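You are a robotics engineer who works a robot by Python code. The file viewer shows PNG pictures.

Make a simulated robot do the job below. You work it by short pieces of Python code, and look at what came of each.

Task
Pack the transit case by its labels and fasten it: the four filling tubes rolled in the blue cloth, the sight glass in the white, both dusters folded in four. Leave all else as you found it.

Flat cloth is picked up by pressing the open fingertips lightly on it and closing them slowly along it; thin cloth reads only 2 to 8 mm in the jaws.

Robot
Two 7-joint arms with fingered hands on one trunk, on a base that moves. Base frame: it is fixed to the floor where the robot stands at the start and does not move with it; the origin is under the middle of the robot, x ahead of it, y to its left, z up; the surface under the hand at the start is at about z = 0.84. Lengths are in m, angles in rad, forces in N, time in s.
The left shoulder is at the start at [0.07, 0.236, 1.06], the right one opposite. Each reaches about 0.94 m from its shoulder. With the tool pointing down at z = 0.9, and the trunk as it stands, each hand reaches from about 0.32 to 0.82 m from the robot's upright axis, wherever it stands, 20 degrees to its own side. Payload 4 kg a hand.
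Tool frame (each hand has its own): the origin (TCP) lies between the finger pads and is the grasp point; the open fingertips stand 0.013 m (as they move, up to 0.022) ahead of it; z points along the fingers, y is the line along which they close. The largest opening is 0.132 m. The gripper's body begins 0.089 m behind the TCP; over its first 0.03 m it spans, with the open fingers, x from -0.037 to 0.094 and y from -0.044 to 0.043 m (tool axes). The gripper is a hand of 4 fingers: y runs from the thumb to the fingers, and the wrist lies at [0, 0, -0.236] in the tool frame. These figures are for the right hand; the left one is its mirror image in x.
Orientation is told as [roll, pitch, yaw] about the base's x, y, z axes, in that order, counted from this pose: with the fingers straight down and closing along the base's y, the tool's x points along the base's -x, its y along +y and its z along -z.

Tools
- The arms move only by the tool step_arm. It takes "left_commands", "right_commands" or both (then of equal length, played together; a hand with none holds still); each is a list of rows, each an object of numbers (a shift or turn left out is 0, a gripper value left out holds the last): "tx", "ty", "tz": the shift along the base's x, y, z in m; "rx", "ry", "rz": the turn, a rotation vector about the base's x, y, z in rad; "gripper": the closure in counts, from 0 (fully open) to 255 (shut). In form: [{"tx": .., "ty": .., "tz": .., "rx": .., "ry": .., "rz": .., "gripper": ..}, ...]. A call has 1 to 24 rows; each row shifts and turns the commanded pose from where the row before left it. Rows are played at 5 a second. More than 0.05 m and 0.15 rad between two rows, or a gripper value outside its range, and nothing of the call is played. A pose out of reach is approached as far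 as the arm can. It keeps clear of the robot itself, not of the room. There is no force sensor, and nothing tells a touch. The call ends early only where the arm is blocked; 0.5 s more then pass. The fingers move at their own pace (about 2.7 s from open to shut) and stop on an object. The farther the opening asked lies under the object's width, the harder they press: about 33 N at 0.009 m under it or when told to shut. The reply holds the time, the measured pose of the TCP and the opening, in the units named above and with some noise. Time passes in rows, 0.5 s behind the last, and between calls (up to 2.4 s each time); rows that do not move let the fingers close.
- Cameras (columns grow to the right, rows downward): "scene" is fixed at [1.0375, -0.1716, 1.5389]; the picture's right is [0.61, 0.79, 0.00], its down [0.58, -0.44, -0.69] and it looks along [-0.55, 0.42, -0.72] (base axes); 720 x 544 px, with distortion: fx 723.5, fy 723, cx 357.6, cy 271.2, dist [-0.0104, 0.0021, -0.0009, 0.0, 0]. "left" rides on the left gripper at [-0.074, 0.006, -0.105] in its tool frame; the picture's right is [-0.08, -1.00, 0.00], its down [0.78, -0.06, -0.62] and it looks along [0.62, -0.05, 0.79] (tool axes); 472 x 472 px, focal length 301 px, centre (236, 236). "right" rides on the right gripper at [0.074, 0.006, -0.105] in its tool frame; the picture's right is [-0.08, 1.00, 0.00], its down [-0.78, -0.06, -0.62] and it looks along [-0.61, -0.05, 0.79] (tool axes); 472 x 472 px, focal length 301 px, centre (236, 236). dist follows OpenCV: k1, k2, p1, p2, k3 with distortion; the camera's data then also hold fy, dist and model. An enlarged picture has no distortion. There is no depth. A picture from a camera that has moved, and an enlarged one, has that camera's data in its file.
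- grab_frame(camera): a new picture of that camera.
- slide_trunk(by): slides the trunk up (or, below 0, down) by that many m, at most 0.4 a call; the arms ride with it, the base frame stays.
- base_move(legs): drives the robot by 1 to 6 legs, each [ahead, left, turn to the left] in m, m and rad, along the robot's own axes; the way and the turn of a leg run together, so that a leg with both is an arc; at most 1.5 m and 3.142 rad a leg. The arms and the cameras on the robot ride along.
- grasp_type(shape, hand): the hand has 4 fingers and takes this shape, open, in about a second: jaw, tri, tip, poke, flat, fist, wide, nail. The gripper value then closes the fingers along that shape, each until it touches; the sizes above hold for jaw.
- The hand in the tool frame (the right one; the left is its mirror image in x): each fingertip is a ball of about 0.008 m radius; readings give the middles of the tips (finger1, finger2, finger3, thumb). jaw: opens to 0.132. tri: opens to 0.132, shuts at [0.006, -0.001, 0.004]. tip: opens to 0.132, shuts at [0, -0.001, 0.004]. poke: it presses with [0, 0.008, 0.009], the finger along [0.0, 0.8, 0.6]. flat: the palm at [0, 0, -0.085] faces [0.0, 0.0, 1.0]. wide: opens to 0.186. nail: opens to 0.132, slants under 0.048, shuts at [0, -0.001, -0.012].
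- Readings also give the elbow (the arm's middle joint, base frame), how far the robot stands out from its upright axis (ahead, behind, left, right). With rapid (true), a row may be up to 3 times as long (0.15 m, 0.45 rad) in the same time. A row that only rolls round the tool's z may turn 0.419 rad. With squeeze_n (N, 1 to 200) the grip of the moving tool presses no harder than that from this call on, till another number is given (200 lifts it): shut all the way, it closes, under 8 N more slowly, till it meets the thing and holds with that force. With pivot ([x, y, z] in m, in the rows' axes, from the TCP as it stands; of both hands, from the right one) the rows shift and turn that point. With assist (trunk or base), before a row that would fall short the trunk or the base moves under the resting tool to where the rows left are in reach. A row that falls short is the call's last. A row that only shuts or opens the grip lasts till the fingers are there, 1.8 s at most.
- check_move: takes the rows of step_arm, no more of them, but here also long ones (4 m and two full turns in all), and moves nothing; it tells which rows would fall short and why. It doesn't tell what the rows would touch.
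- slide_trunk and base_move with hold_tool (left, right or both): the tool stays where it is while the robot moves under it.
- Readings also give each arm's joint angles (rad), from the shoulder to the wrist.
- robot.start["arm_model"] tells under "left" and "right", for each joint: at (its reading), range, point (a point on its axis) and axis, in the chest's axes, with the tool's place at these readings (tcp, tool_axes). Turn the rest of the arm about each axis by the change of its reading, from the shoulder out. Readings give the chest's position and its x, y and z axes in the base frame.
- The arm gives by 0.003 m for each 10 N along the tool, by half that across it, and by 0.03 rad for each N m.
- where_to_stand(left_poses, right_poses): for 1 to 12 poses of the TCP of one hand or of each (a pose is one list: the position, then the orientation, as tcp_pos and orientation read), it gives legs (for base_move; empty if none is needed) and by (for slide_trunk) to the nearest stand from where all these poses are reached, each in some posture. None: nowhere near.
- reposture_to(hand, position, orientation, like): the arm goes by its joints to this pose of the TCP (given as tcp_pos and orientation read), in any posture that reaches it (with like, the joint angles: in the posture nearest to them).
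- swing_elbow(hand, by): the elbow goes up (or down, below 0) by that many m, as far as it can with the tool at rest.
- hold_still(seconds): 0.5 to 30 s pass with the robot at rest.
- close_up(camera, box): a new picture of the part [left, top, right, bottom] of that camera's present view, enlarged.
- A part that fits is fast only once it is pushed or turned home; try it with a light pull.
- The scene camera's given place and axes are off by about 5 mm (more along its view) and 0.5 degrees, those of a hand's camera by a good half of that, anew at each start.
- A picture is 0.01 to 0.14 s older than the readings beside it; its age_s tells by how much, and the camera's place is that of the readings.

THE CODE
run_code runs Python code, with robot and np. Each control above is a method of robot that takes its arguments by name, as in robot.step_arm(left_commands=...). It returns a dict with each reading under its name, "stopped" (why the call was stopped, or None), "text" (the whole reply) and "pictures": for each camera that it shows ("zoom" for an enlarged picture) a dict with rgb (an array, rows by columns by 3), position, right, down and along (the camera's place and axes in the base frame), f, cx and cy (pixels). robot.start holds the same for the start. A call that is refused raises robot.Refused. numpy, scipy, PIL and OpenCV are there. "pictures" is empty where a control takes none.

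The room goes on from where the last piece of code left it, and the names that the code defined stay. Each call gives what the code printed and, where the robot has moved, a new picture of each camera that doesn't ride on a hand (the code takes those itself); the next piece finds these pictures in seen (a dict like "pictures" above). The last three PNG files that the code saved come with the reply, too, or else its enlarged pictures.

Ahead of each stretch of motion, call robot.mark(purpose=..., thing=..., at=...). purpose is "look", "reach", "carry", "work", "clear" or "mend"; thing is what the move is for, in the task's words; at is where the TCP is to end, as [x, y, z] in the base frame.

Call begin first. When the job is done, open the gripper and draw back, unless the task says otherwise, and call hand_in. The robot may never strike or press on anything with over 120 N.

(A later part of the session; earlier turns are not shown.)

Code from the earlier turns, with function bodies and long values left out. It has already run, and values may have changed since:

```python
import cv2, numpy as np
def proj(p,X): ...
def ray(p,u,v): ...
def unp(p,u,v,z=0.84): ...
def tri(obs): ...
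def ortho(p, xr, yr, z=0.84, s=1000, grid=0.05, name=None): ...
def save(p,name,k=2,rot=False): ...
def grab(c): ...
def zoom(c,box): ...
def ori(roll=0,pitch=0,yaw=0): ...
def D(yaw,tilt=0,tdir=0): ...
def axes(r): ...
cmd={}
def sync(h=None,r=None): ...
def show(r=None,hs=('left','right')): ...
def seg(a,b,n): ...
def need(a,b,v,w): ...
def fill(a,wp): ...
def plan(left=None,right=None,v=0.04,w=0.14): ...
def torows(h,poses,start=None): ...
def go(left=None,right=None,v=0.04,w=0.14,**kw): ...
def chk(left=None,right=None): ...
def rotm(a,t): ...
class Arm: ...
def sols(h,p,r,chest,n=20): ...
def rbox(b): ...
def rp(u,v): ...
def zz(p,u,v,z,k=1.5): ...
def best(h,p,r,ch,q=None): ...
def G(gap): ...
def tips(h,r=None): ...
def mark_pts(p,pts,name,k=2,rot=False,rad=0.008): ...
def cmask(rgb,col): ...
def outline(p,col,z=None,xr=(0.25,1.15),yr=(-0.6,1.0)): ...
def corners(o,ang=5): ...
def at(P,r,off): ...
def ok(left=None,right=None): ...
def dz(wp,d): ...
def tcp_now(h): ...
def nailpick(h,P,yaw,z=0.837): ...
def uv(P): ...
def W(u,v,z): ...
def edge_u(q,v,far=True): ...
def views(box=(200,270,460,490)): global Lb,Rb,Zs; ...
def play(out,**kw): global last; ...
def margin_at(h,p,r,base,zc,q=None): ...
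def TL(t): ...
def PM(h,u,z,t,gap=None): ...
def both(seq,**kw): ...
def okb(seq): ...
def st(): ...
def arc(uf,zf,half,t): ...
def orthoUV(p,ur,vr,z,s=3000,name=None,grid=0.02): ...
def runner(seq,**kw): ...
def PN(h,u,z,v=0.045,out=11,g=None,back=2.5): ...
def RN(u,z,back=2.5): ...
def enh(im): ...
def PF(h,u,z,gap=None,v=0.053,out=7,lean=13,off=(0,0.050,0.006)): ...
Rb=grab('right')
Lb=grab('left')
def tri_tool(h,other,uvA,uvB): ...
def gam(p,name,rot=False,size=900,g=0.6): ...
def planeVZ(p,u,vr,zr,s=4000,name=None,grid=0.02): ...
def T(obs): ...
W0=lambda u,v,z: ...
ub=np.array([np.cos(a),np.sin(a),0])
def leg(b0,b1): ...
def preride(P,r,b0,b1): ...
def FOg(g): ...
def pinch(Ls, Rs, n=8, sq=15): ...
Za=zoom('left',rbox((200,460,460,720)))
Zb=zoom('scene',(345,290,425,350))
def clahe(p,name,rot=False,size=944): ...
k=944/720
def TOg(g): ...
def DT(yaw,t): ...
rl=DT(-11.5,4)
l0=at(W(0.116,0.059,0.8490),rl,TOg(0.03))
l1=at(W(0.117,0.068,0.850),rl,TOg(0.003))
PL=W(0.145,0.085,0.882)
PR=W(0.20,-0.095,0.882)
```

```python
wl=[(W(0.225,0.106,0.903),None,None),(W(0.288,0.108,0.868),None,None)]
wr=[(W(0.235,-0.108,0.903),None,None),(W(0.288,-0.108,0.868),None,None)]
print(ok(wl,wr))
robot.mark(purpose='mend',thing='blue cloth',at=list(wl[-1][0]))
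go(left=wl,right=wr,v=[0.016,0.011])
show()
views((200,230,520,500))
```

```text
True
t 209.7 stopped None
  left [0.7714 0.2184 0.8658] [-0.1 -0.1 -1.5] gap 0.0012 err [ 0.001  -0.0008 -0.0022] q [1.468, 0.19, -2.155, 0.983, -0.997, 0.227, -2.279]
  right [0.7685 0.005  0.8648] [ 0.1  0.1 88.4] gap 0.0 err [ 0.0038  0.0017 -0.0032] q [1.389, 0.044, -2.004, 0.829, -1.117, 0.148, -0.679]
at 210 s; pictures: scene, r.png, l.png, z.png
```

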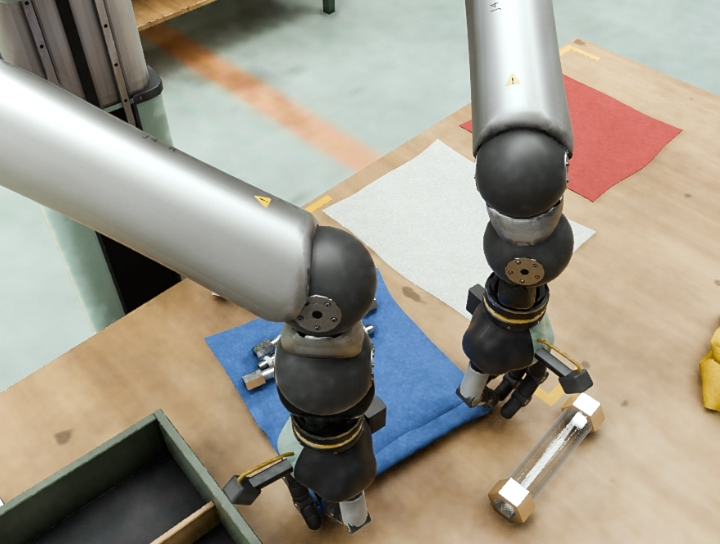

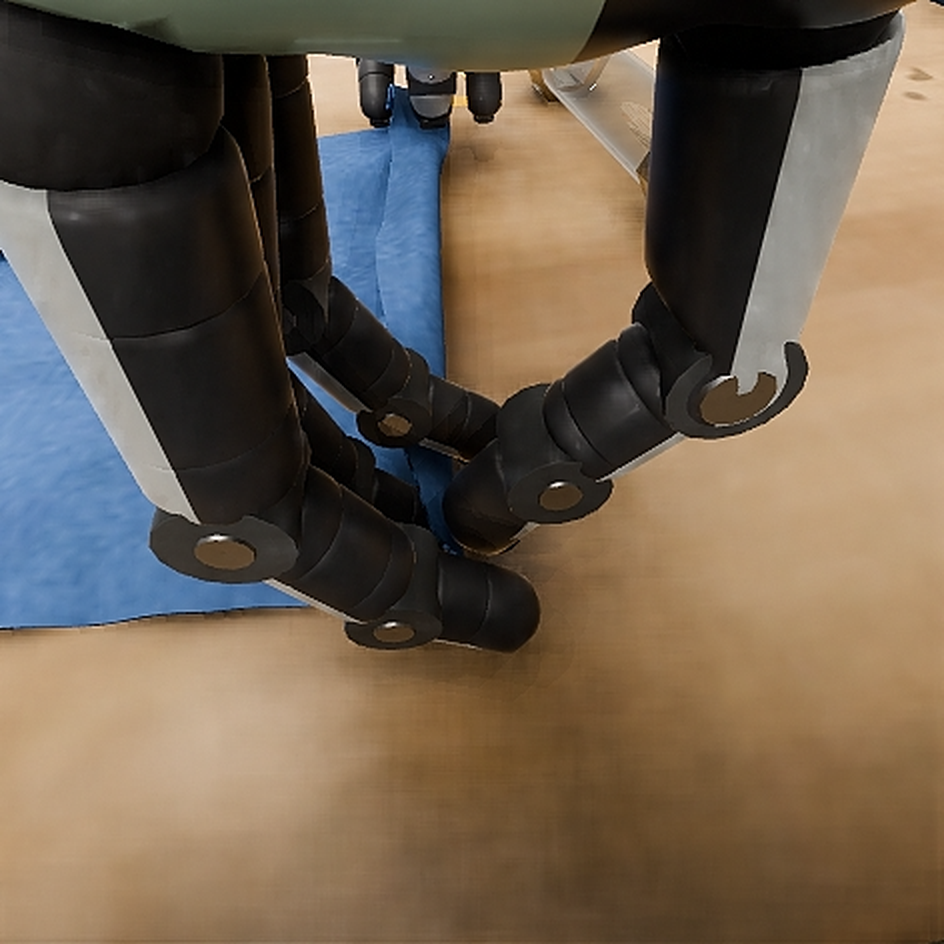

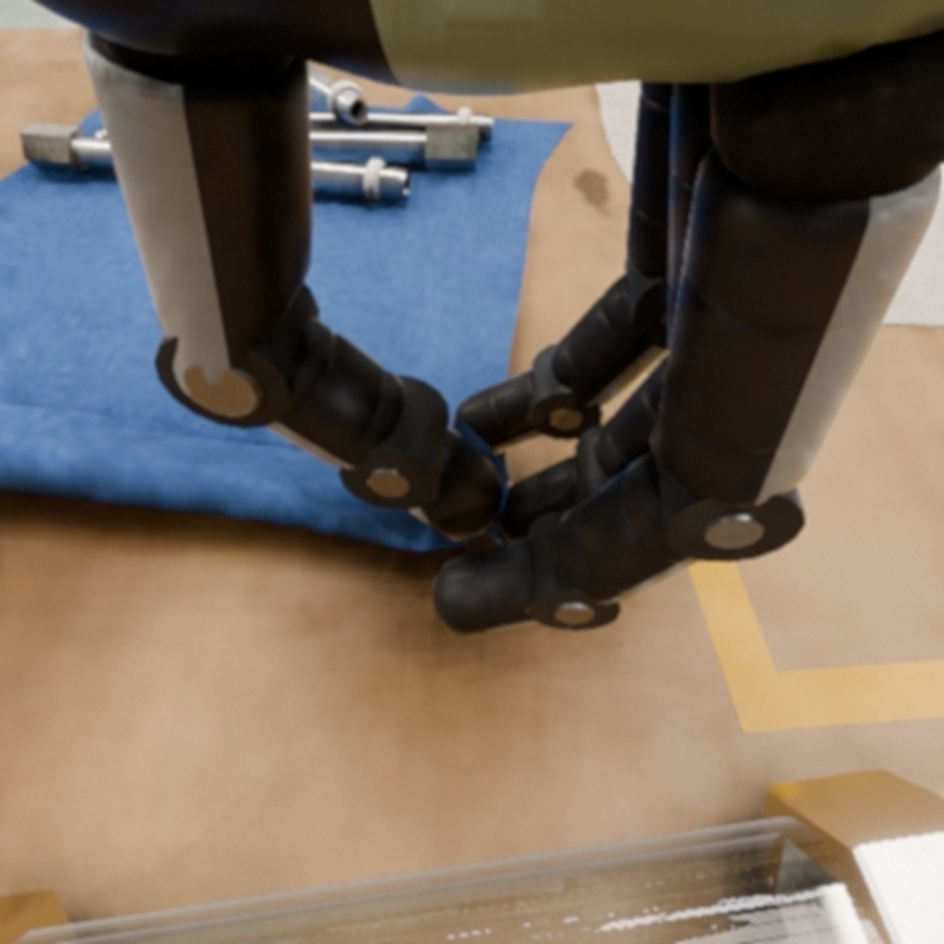

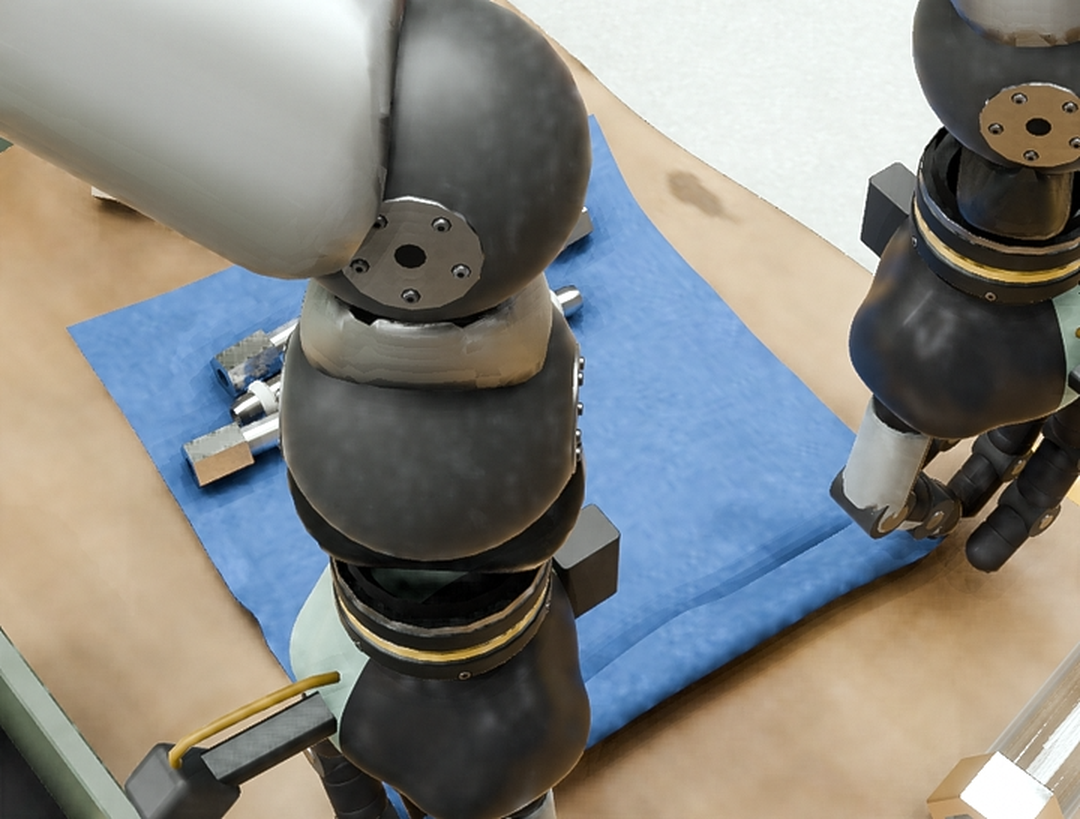

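```python
robot.mark(purpose='clear',thing='blue cloth',at=list(W(0.25,-0.108,0.93)))
go(left=[(None,None,G(0.028))],right=[(None,None,G(0.028))],squeeze_n=20)
go(left=[(cmd['left'][0]+[0,0,0.03],None,None)],right=[(cmd['right'][0]+[0,0,0.03],None,None)],v=0.015)
Zs=zoom('scene',(200,230,520,500)); save(Zs,'z.png',1.5)
save(grab('right'),'r.png',rot=True); save(grab('left'),'l.png',rot=True)
```

```text
at 213 s; pictures: scene, z.png, r.png, l.png
```

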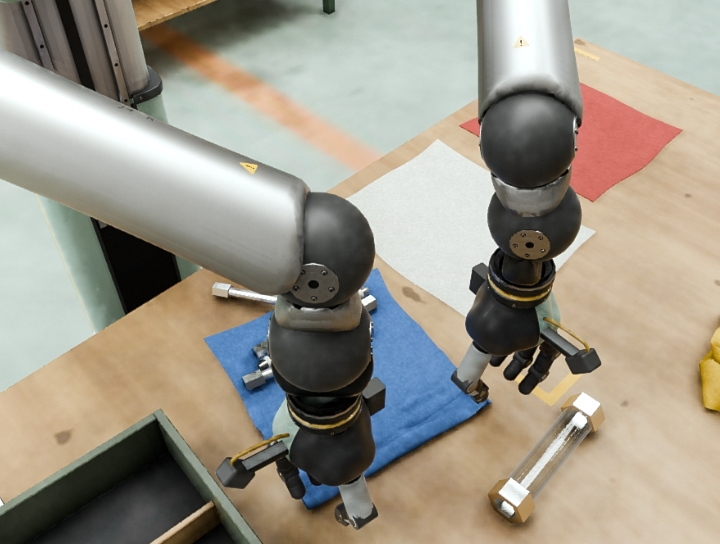

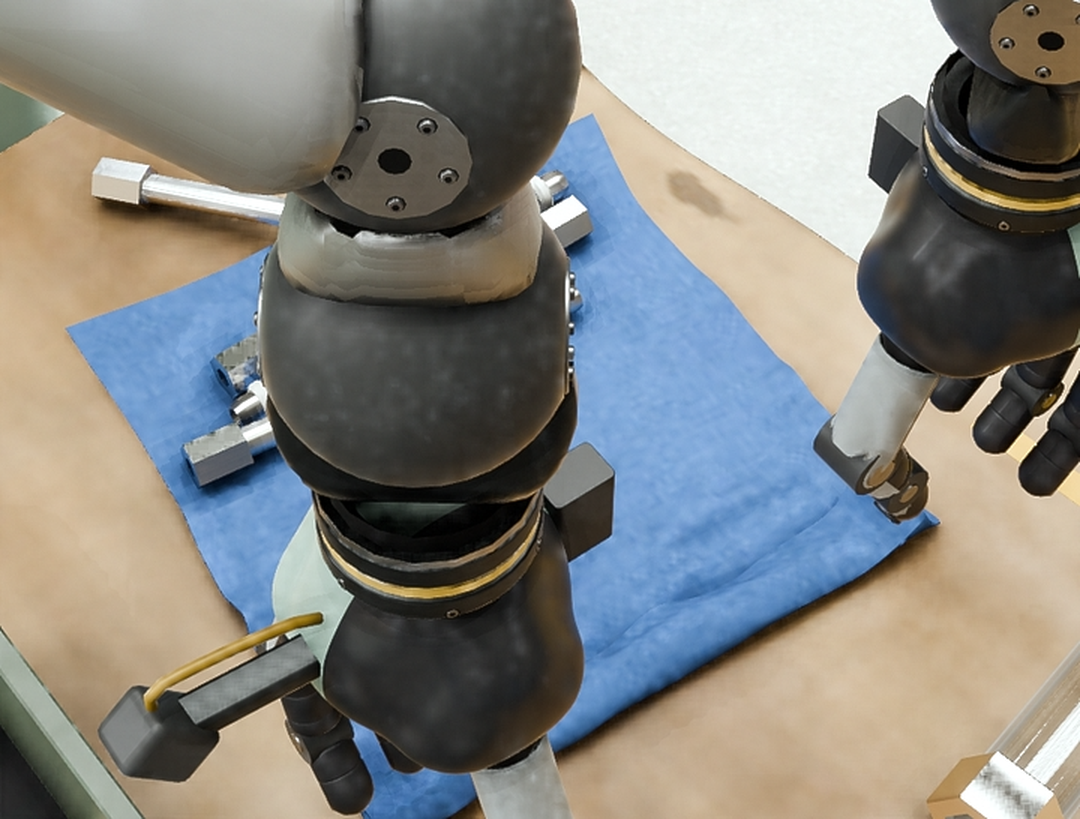

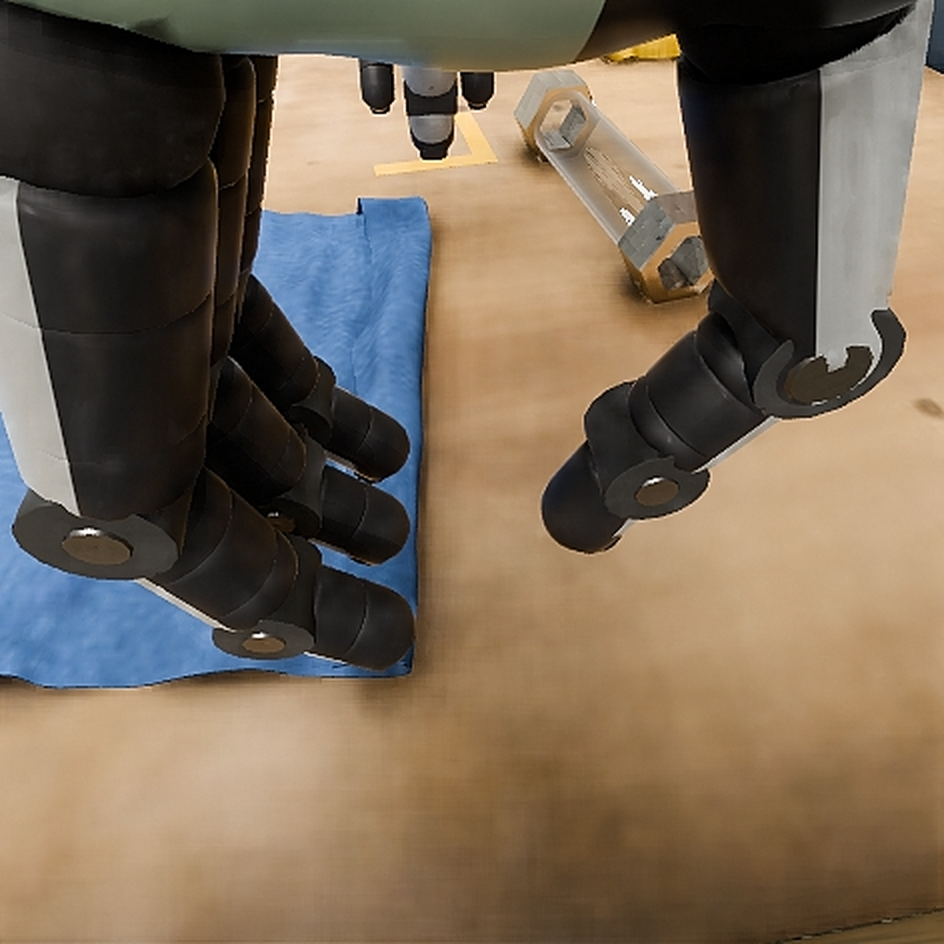

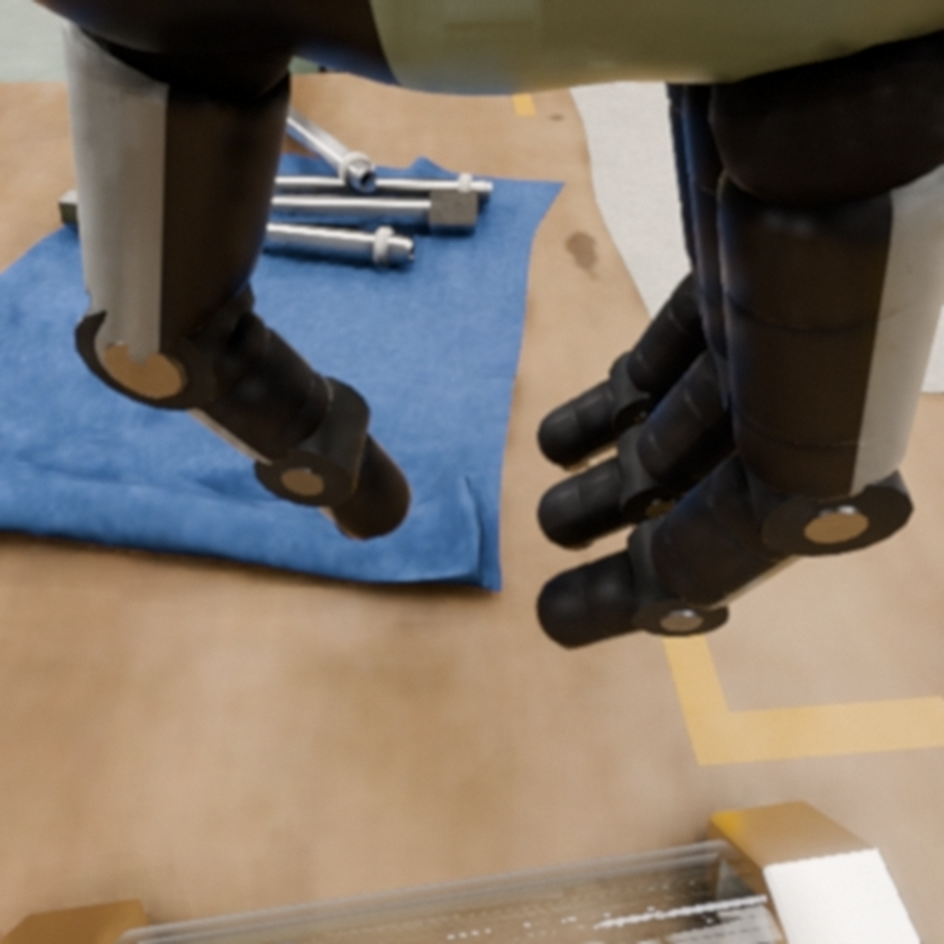

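```python
wl=[(W(0.04,0.135,0.915),D(-1.5),G(0.028))]; wr=[(W(0.105,-0.16,0.915),D(88.5),G(0.004))]
robot.mark(purpose='mend',thing='filling tubes',at=list(wr[0][0]))
go(left=wl,right=wr,v=0.04)
show(); views((170,230,500,520))
orthoUV(Zs,(-0.08,0.32),(-0.16,0.16),0.849,s=3000,name='z.png',grid=0.02)
orthoUV(Rb,(-0.08,0.32),(-0.16,0.16),0.849,s=3000,name='l.png',grid=0.02)
```

```text
t 214.7 stopped None
  left [0.5248 0.2496 0.9129] [ 0.2 -0.1 -1.5] gap 0.0284 err [ 0.0016 -0.0031 -0.0021] q [1.581, 0.653, -2.124, 2.126, -1.091, -0.276, -1.77]
  right [ 0.5812 -0.0429  0.9111] [ 0.1  0.  88.3] gap 0.0045 err [ 0.0008  0.001  -0.0039] q [1.459, 0.497, -1.918, 1.876, -1.215, -0.215, -0.182]
at 215 s; pictures: scene, r.png, z.png, l.png
```

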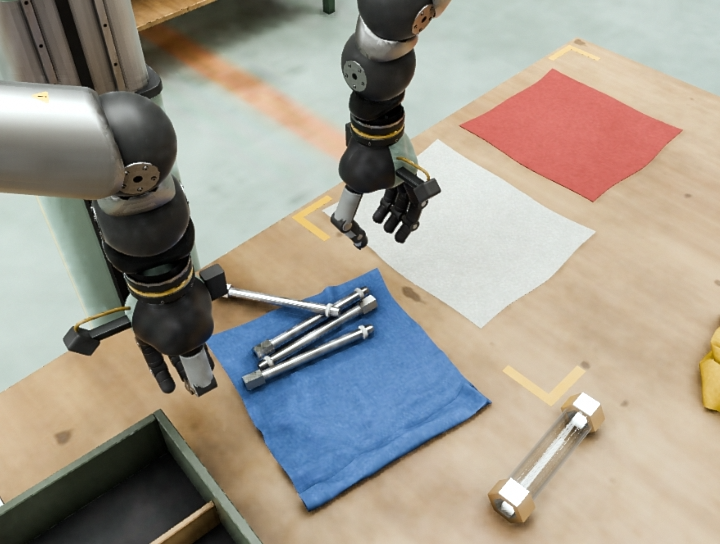

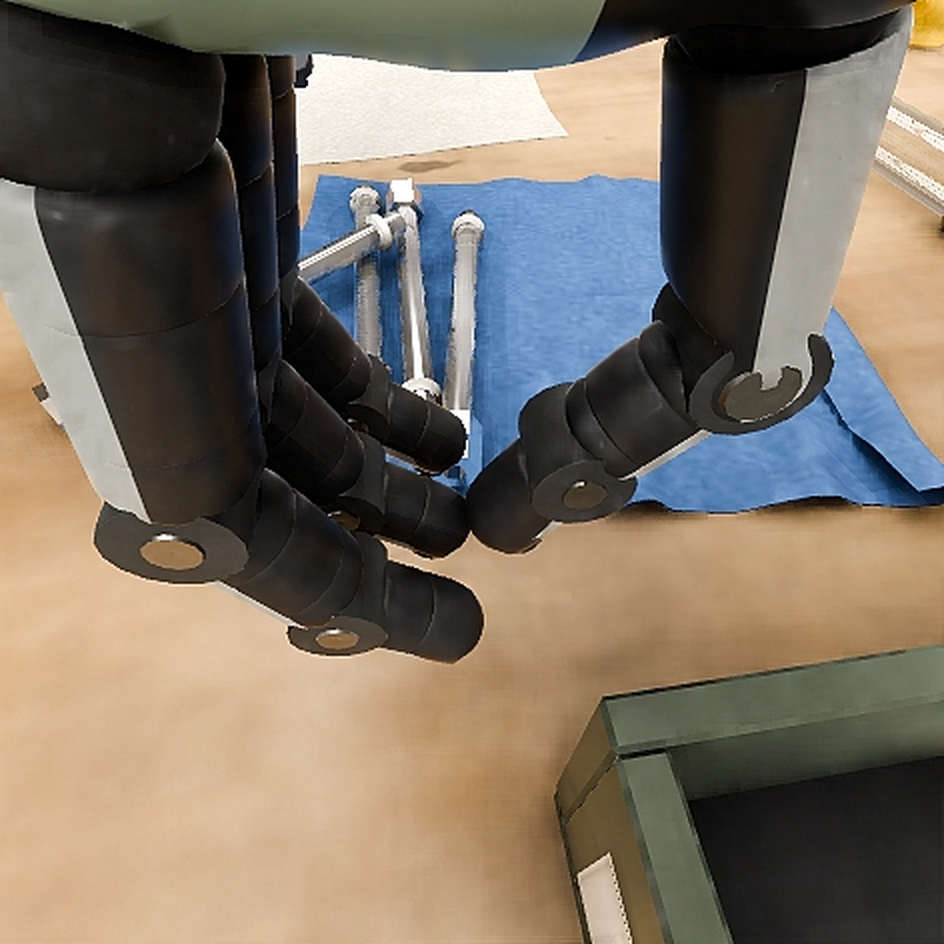

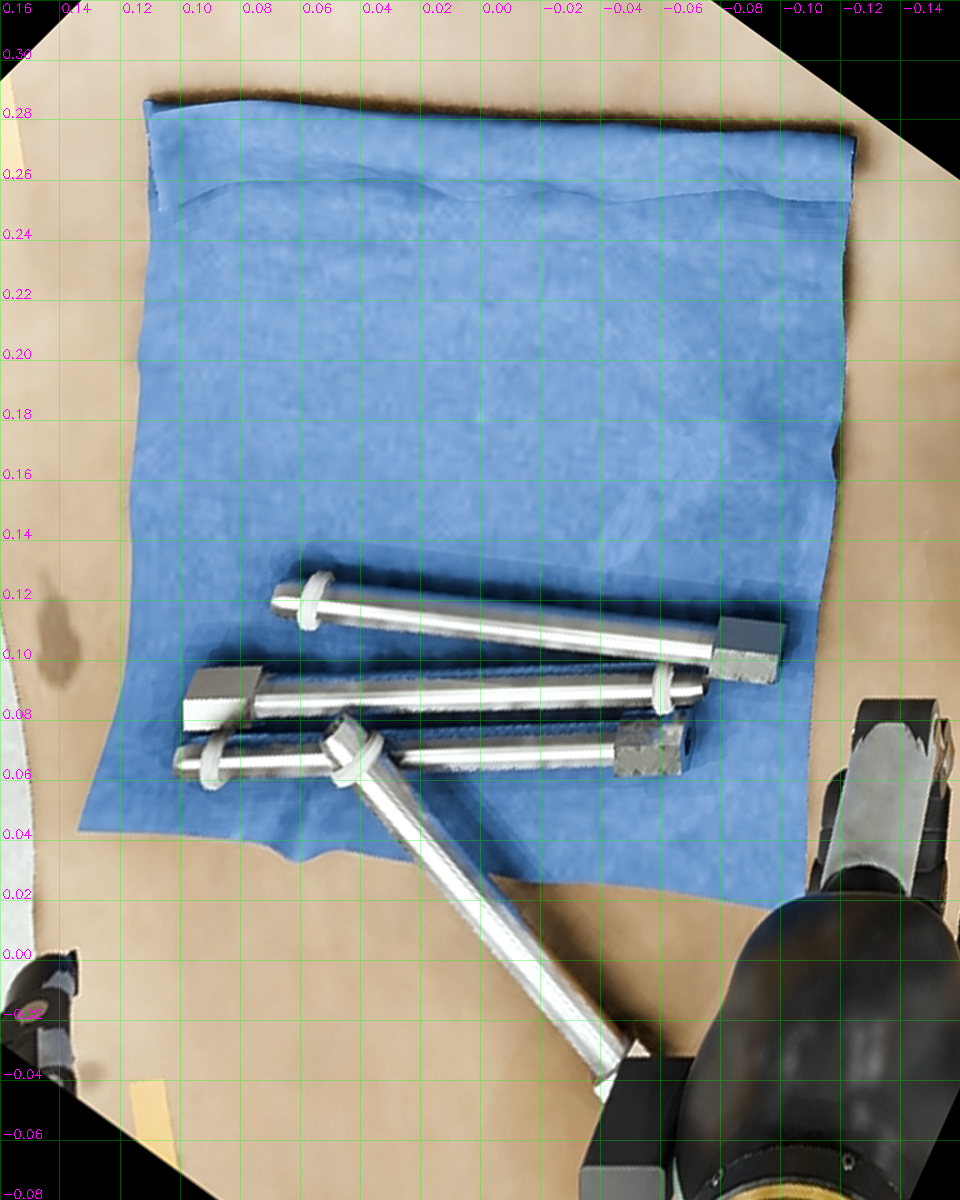

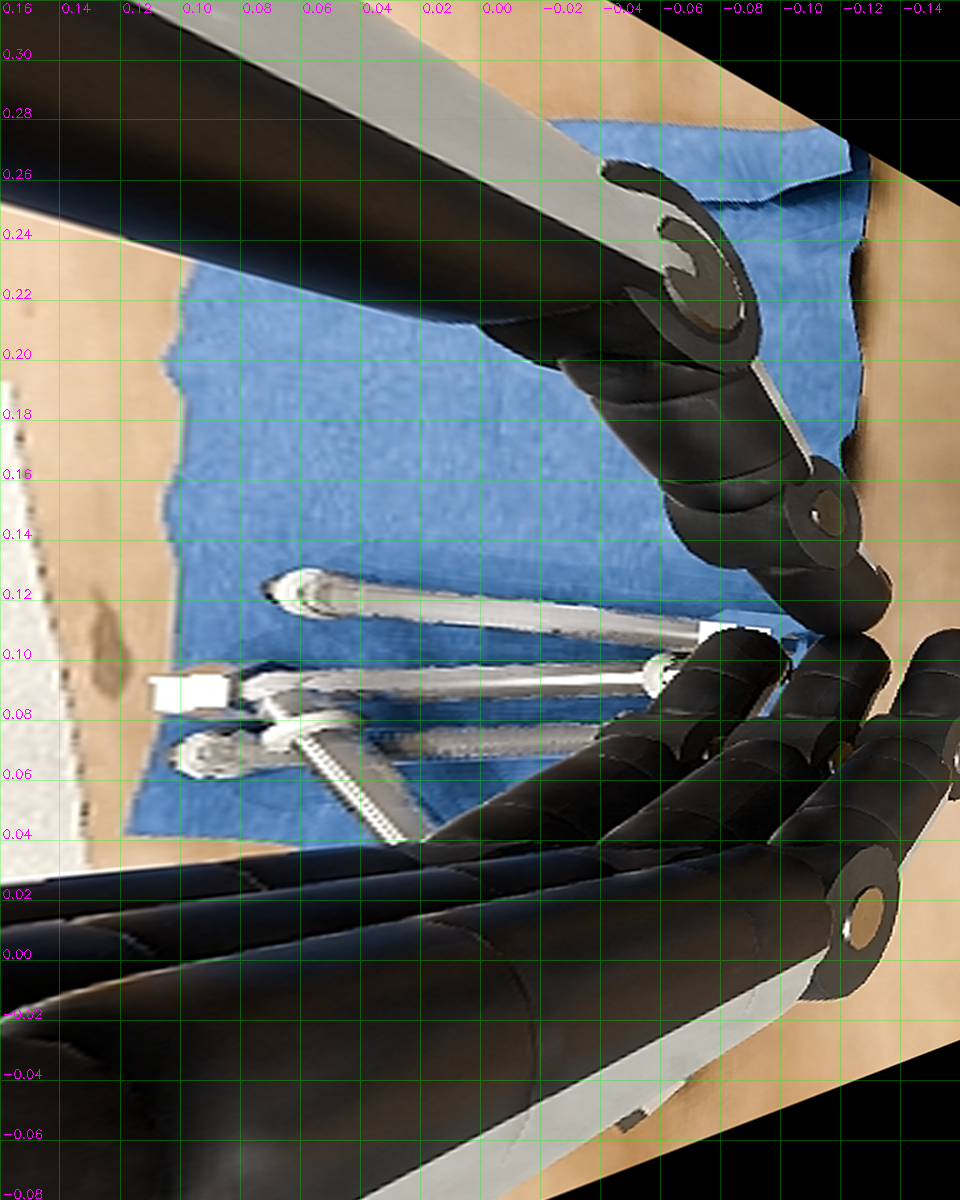

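```python
rr=D(88.5); FI=[-0.023,0.010,0.005]
a0=at(W(0.103,-0.122,0.8535),rr,FI); a1=at(W(0.112,-0.086,0.8535),rr,FI)
robot.mark(purpose='mend',thing='filling tubes',at=list(a1))
go(right=[(a0+[0,0,0.02],rr,None),(a0,rr,None)],v=[0.03,0.01]); print(uv(tips('right')),tips('right')[:,2])
dzz=0.8525-tips('right')[2,2]; a1[2]+=np.clip(dzz,-0.003,0.004)
go(right=[(a1,rr,None)],v=0.007); print(uv(tips('right')),tips('right')[:,2])
show(hs=['right']); views((170,230,500,520))
orthoUV(Zs,(-0.08,0.32),(-0.16,0.16),0.849,s=3000,name='l.png',grid=0.02)
```

```text
[[ 0.1048 -0.1683]
 [ 0.106  -0.1452]
 [ 0.1058 -0.1228]
 [ 0.1274 -0.1442]] [0.8501 0.8497 0.8506 0.8516]
[[ 0.1129 -0.132 ]
 [ 0.114  -0.1089]
 [ 0.1138 -0.0865]
 [ 0.1354 -0.1078]] [0.8523 0.8519 0.8528 0.8538]
t 218.2 stopped None
  right [0.6004 0.0068 0.8573] [ 0.1  0.2 88.5] gap 0.0039 err [ 0.0016  0.0001 -0.0031] q [1.361, 0.319, -1.946, 1.628, -1.14, -0.227, -0.239]
at 218 s; pictures: scene, r.png, z.png, l.png
```

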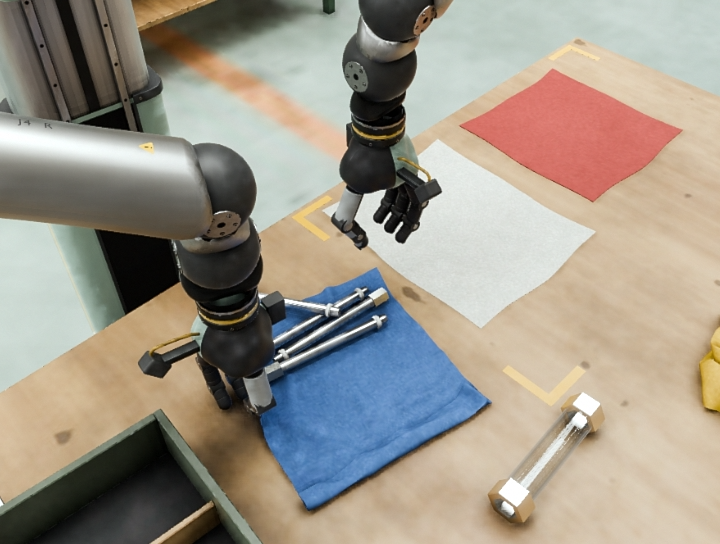

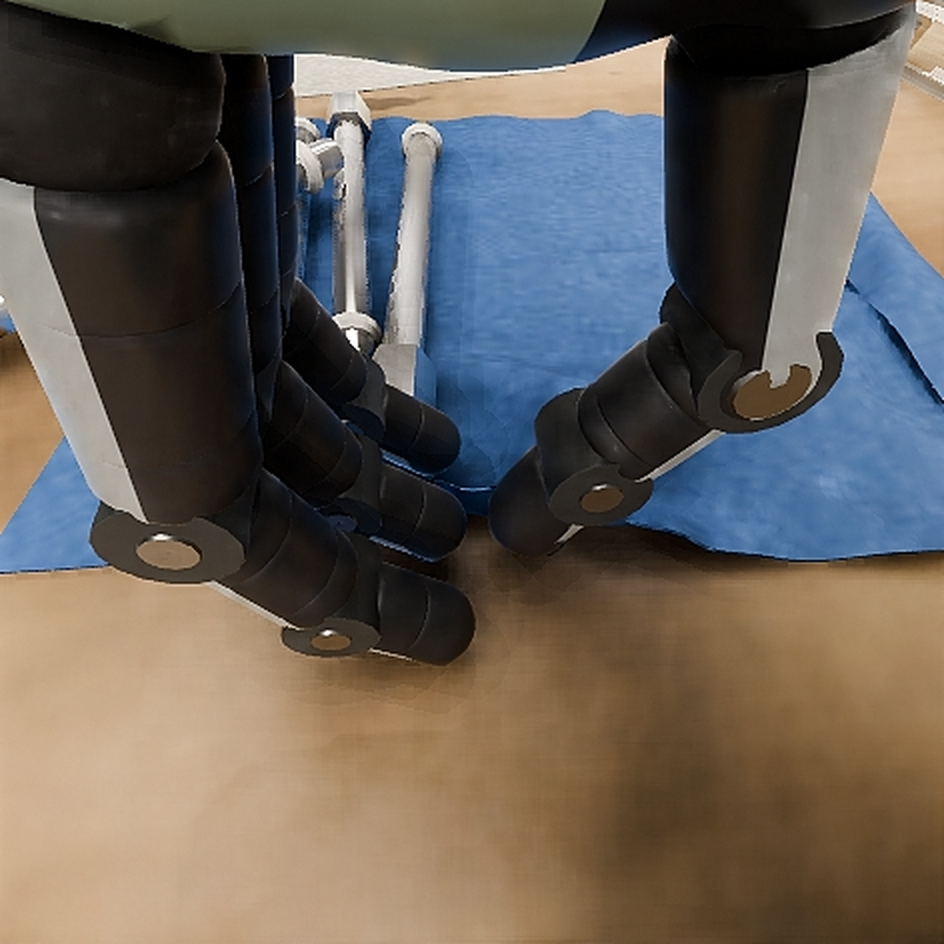

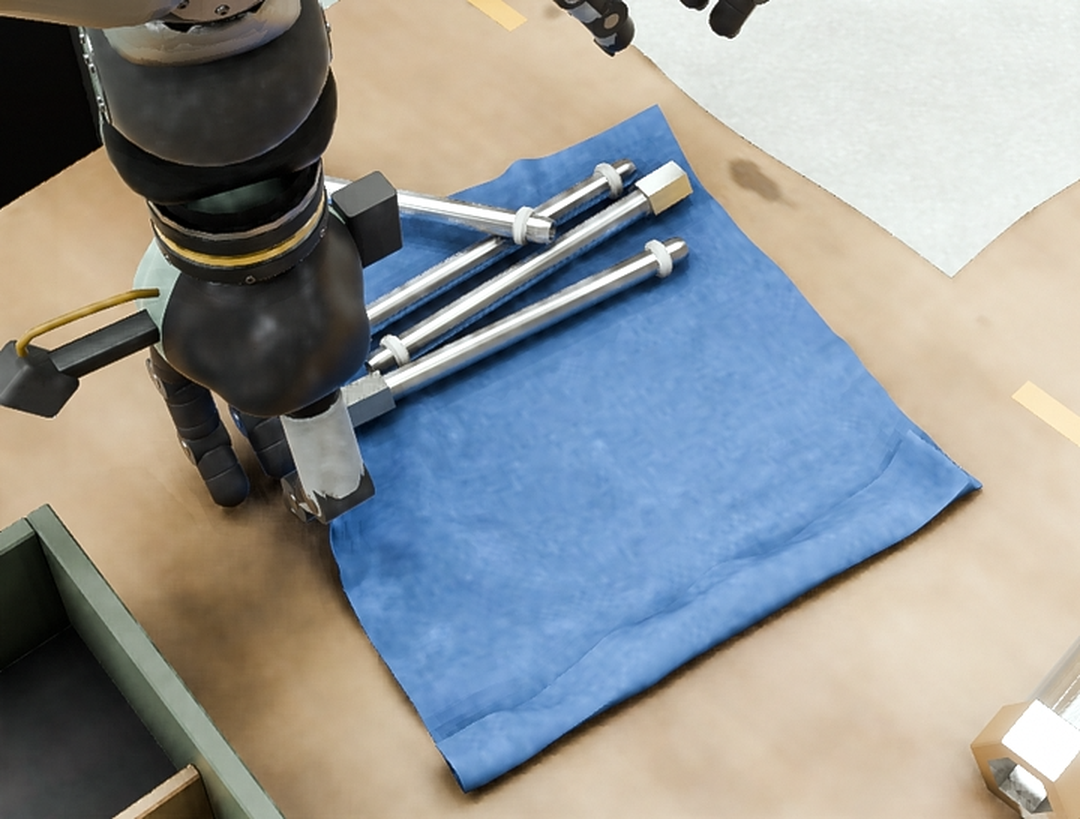

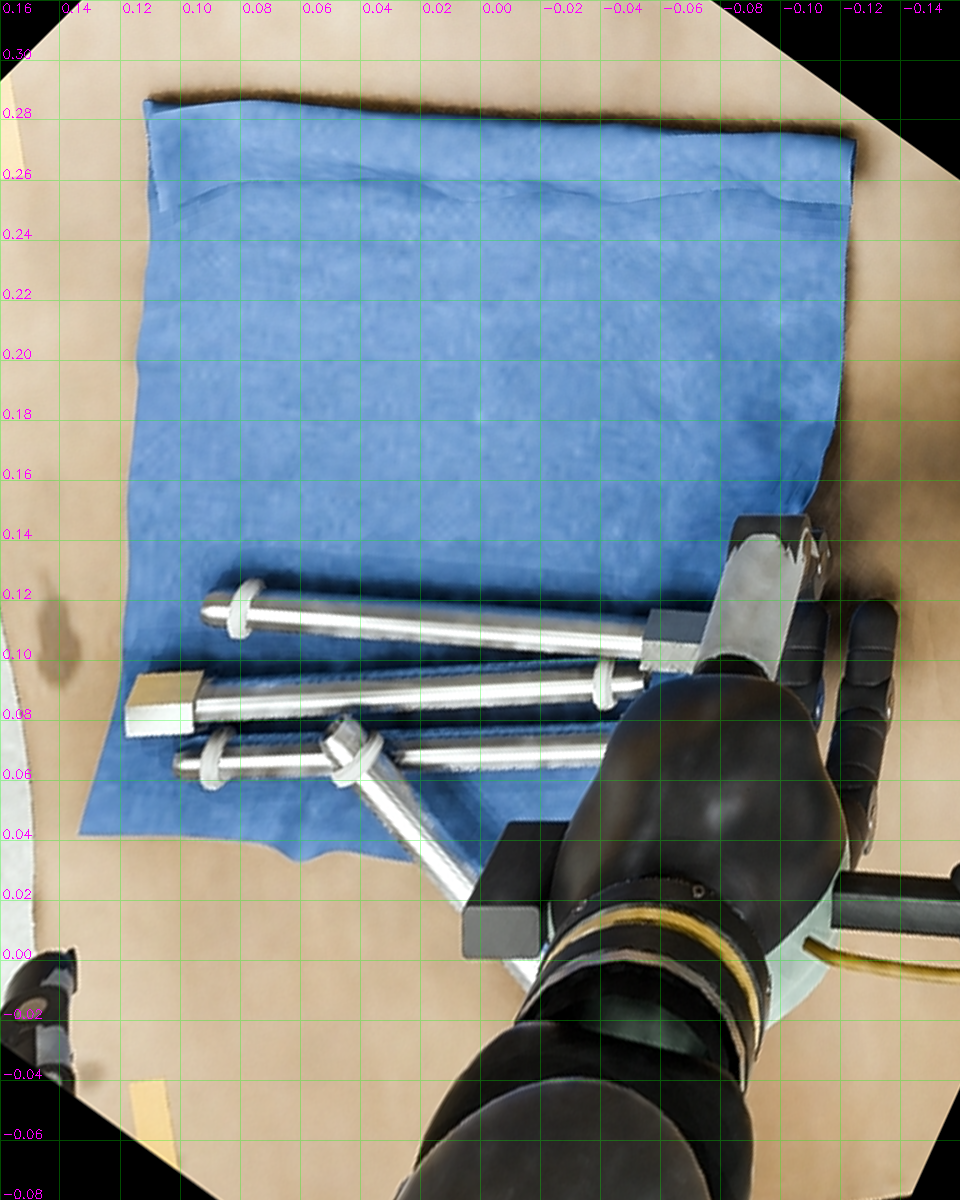

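```python
gam(zoom('right',rbox((290,280,490,480))),'a.png',True,size=944,g=0.8)
gam(zoom('scene',(250,330,310,390)),'b.png',size=944,g=0.9)
gam(zoom('left',rbox((0,300,640,940))),'c.png',True,size=944,g=0.9)
```

```text
at 218 s; pictures: a.png, b.png, c.png
```

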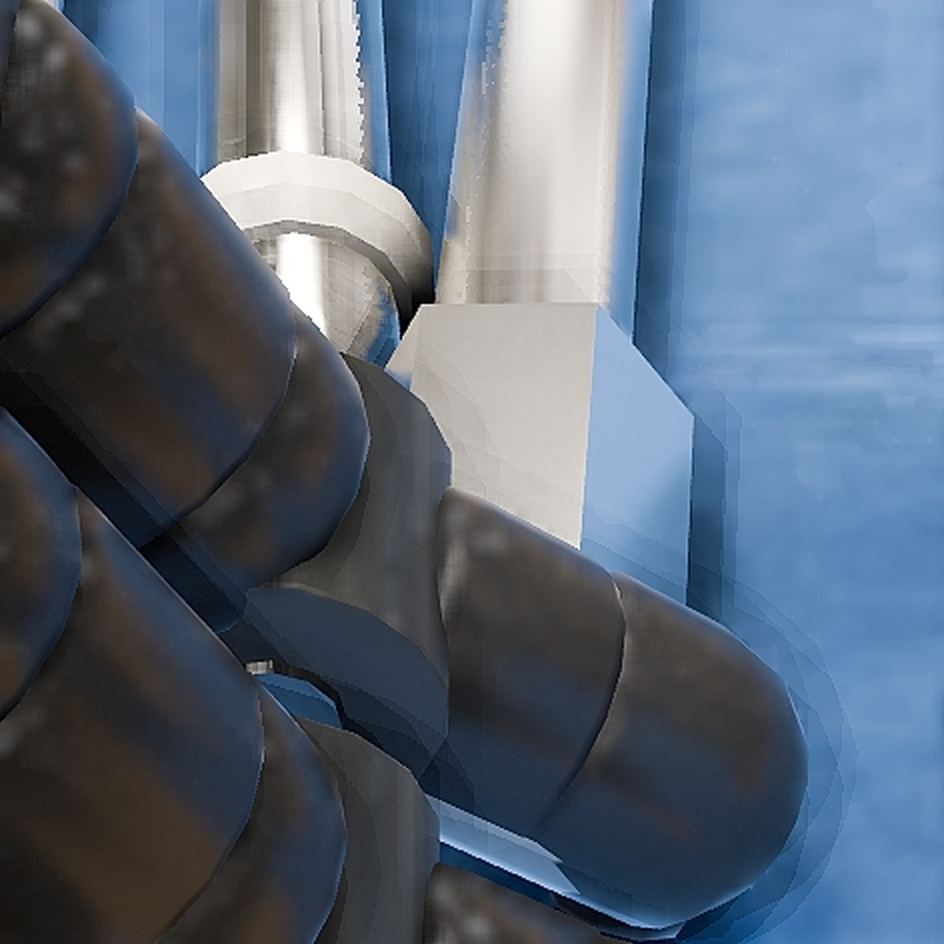

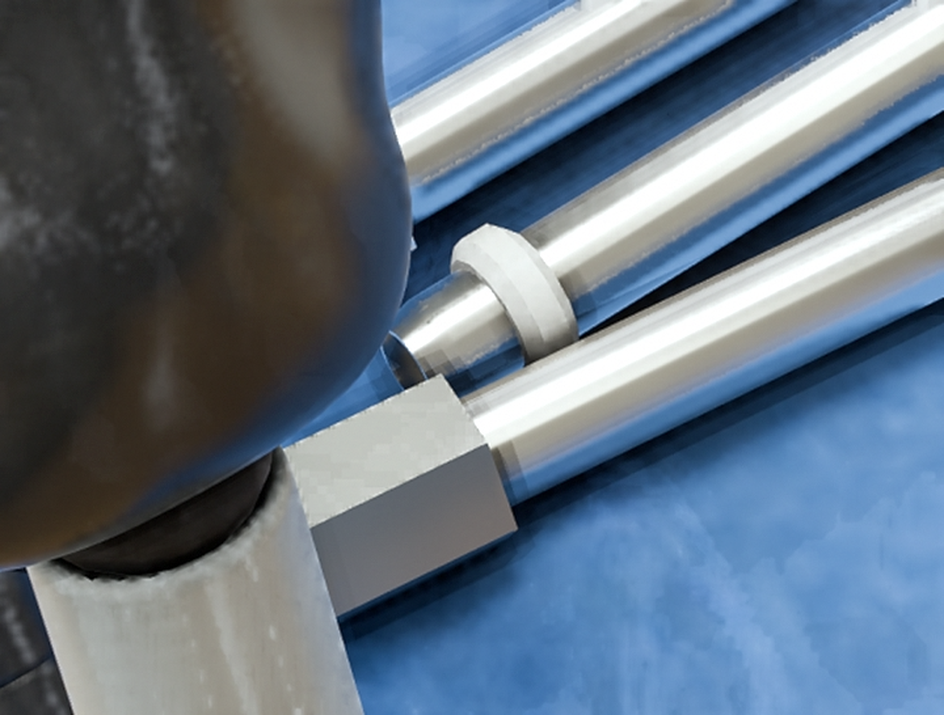

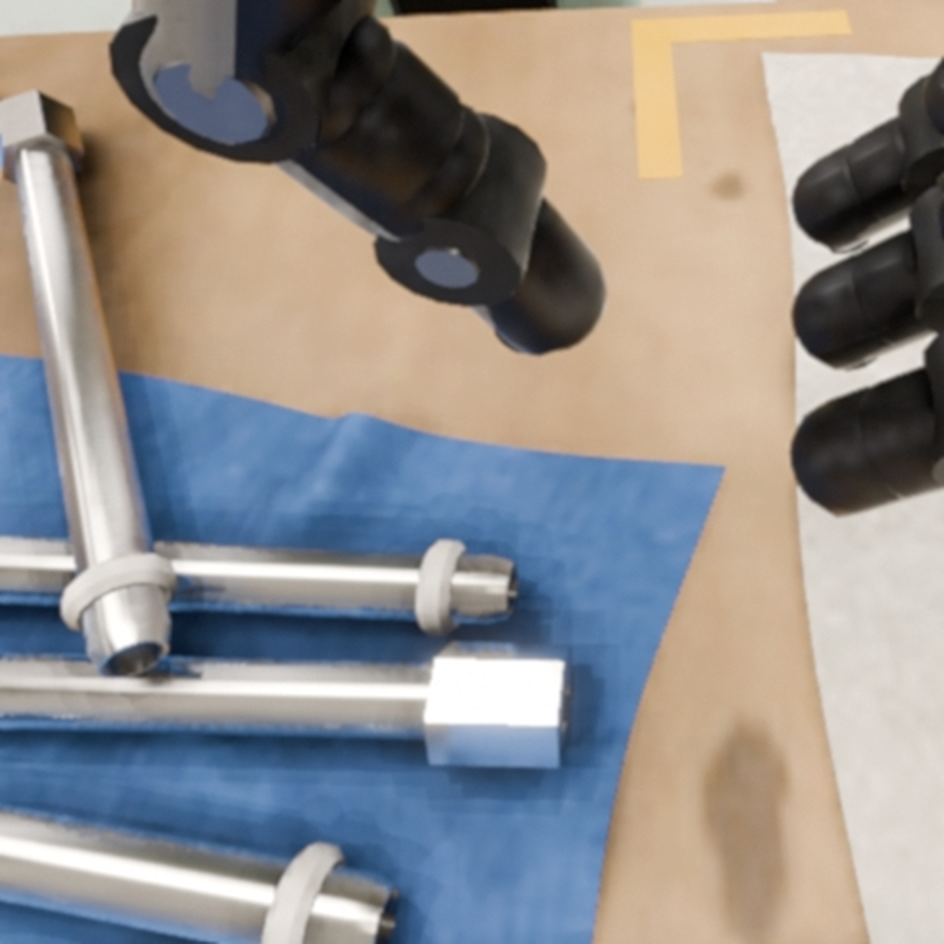

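```python
print(uv(unp(Lb,*rp(383,770),0.85)))
rl=DT(-1.5,6); g_=0.10
t0=at(W(0.086,0.133,0.853),rl,TOg(g_)); t1=at(W(0.086,0.125,0.853),rl,TOg(g_)); t2=at(W(0.086,0.110,0.853),rl,TOg(g_))
robot.mark(purpose='mend',thing='filling tubes',at=list(t2))
go(left=[(t0+[0,0,0.025],rl,G(g_)),(t0+[0,0,0.001],rl,None)],v=[0.015,0.008],squeeze_n=20)
print(uv(tips('left')),tips('left')[:,2])
e=tips('left')[3]-W(0.086,0.133,0.853); e=np.clip(e,-0.004,0.004); print(e)
go(left=[(t1-e+[0,0,0.001],rl,None)],right=[(cmd['right'][0]+0.008*ub,None,None)],v=0.002)
print(uv(tips('left')),tips('left')[:,2]); show()
gam(zoom('right',rbox((230,230,530,530))),'a.png',True,size=944,g=0.8)
gam(zoom('scene',(230,260,420,400)),'b.png',size=1000,g=0.9)
```

```text
[0.0807 0.1149]
[[0.1113 0.2502]
 [0.0886 0.2489]
 [0.0654 0.2488]
 [0.0886 0.1333]] [0.8631 0.8616 0.8621 0.8518]
[ 0.0027  0.0003 -0.0012]
[[0.1093 0.242 ]
 [0.0866 0.2408]
 [0.0634 0.2406]
 [0.0867 0.1252]] [0.8665 0.865  0.8655 0.8552]
t 222.6 stopped None
  left [0.5709 0.3004 0.8654] [ 6.1  0.  -1.5] gap 0.0986 err [ 0.0031 -0.0001 -0.0001] q [1.525, 0.614, -2.196, 1.878, -1.052, -0.265, -1.941]
  right [0.6088 0.0066 0.8572] [ 0.1  0.2 88.5] gap 0.0039 err [ 0.002   0.0002 -0.0032] q [1.365, 0.312, -1.943, 1.6, -1.14, -0.211, -0.26]
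at 223 s; pictures: scene, a.png, b.png
```

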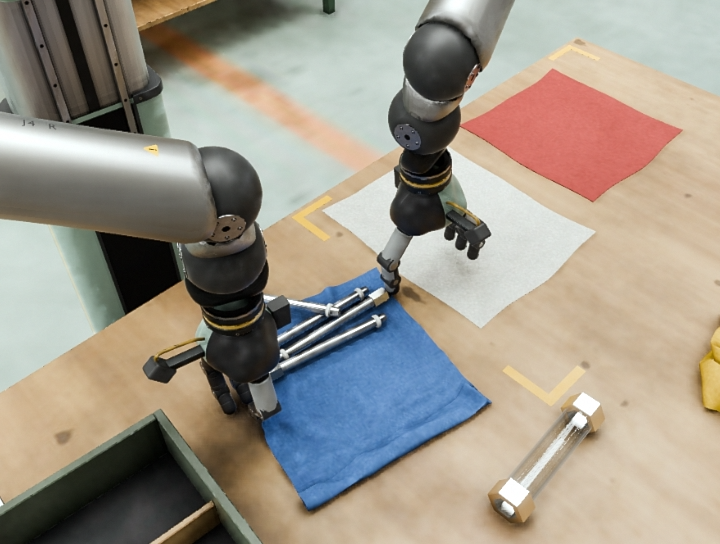

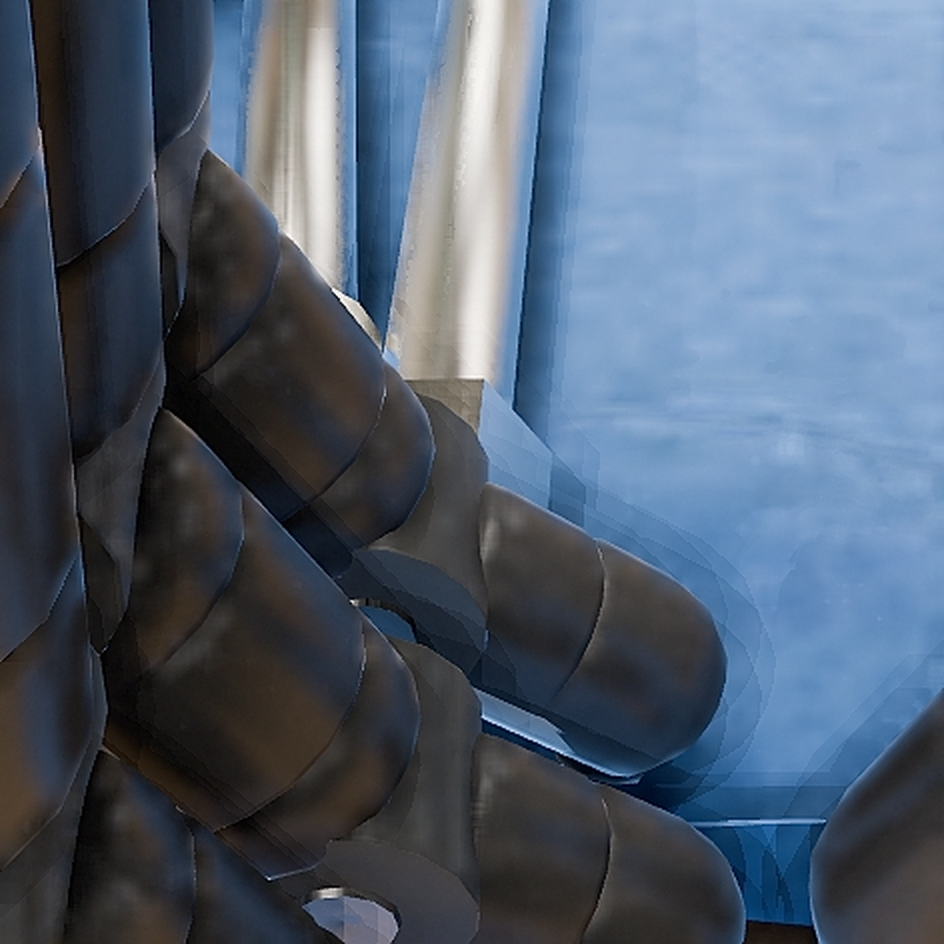

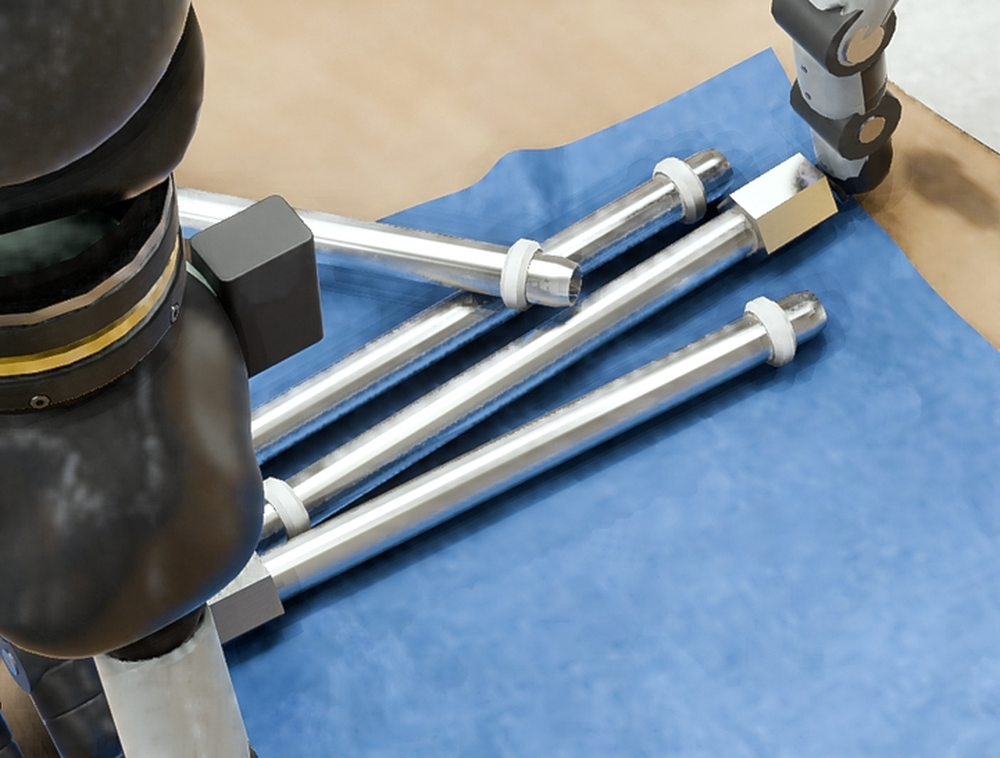

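```python
off=cmd['right'][0]-tips('right')[2]
def FP(u,v,z=0.853): return (W(u,v,z)+off,rr,None)
offl=cmd['left'][0]-tips('left')[3]
robot.mark(purpose='mend',thing='filling tubes',at=list(FP(0.119,-0.087)[0]))
go(right=[FP(0.113,-0.092),FP(0.083,-0.090)],v=0.012)
go(left=[(W(0.086,0.109,0.854)+offl,None,None)],v=0.005)
go(left=[(W(0.086,0.120,0.875)+offl,None,None)],right=[FP(0.100,-0.090)],v=0.006)
print(uv(tips('right')),tips('right')[:,2])
gam(zoom('right',rbox((230,230,530,530))),'a.png',True,size=944,g=0.8)
Zs=zoom('scene',(200,250,440,430)); orthoUV(Zs,(0.0,0.18),(-0.14,0.14),0.849,s=4000,name='b.png',grid=0.01)
orthoUV(grab('right'),(0.0,0.18),(-0.14,0.14),0.849,s=4000,name='c.png',grid=0.01)
```

```text
[[ 0.0995 -0.1371]
 [ 0.1006 -0.114 ]
 [ 0.1005 -0.0916]
 [ 0.122  -0.1129]] [0.8543 0.8539 0.8548 0.8558]
at 226 s; pictures: scene, a.png, b.png, c.png
```

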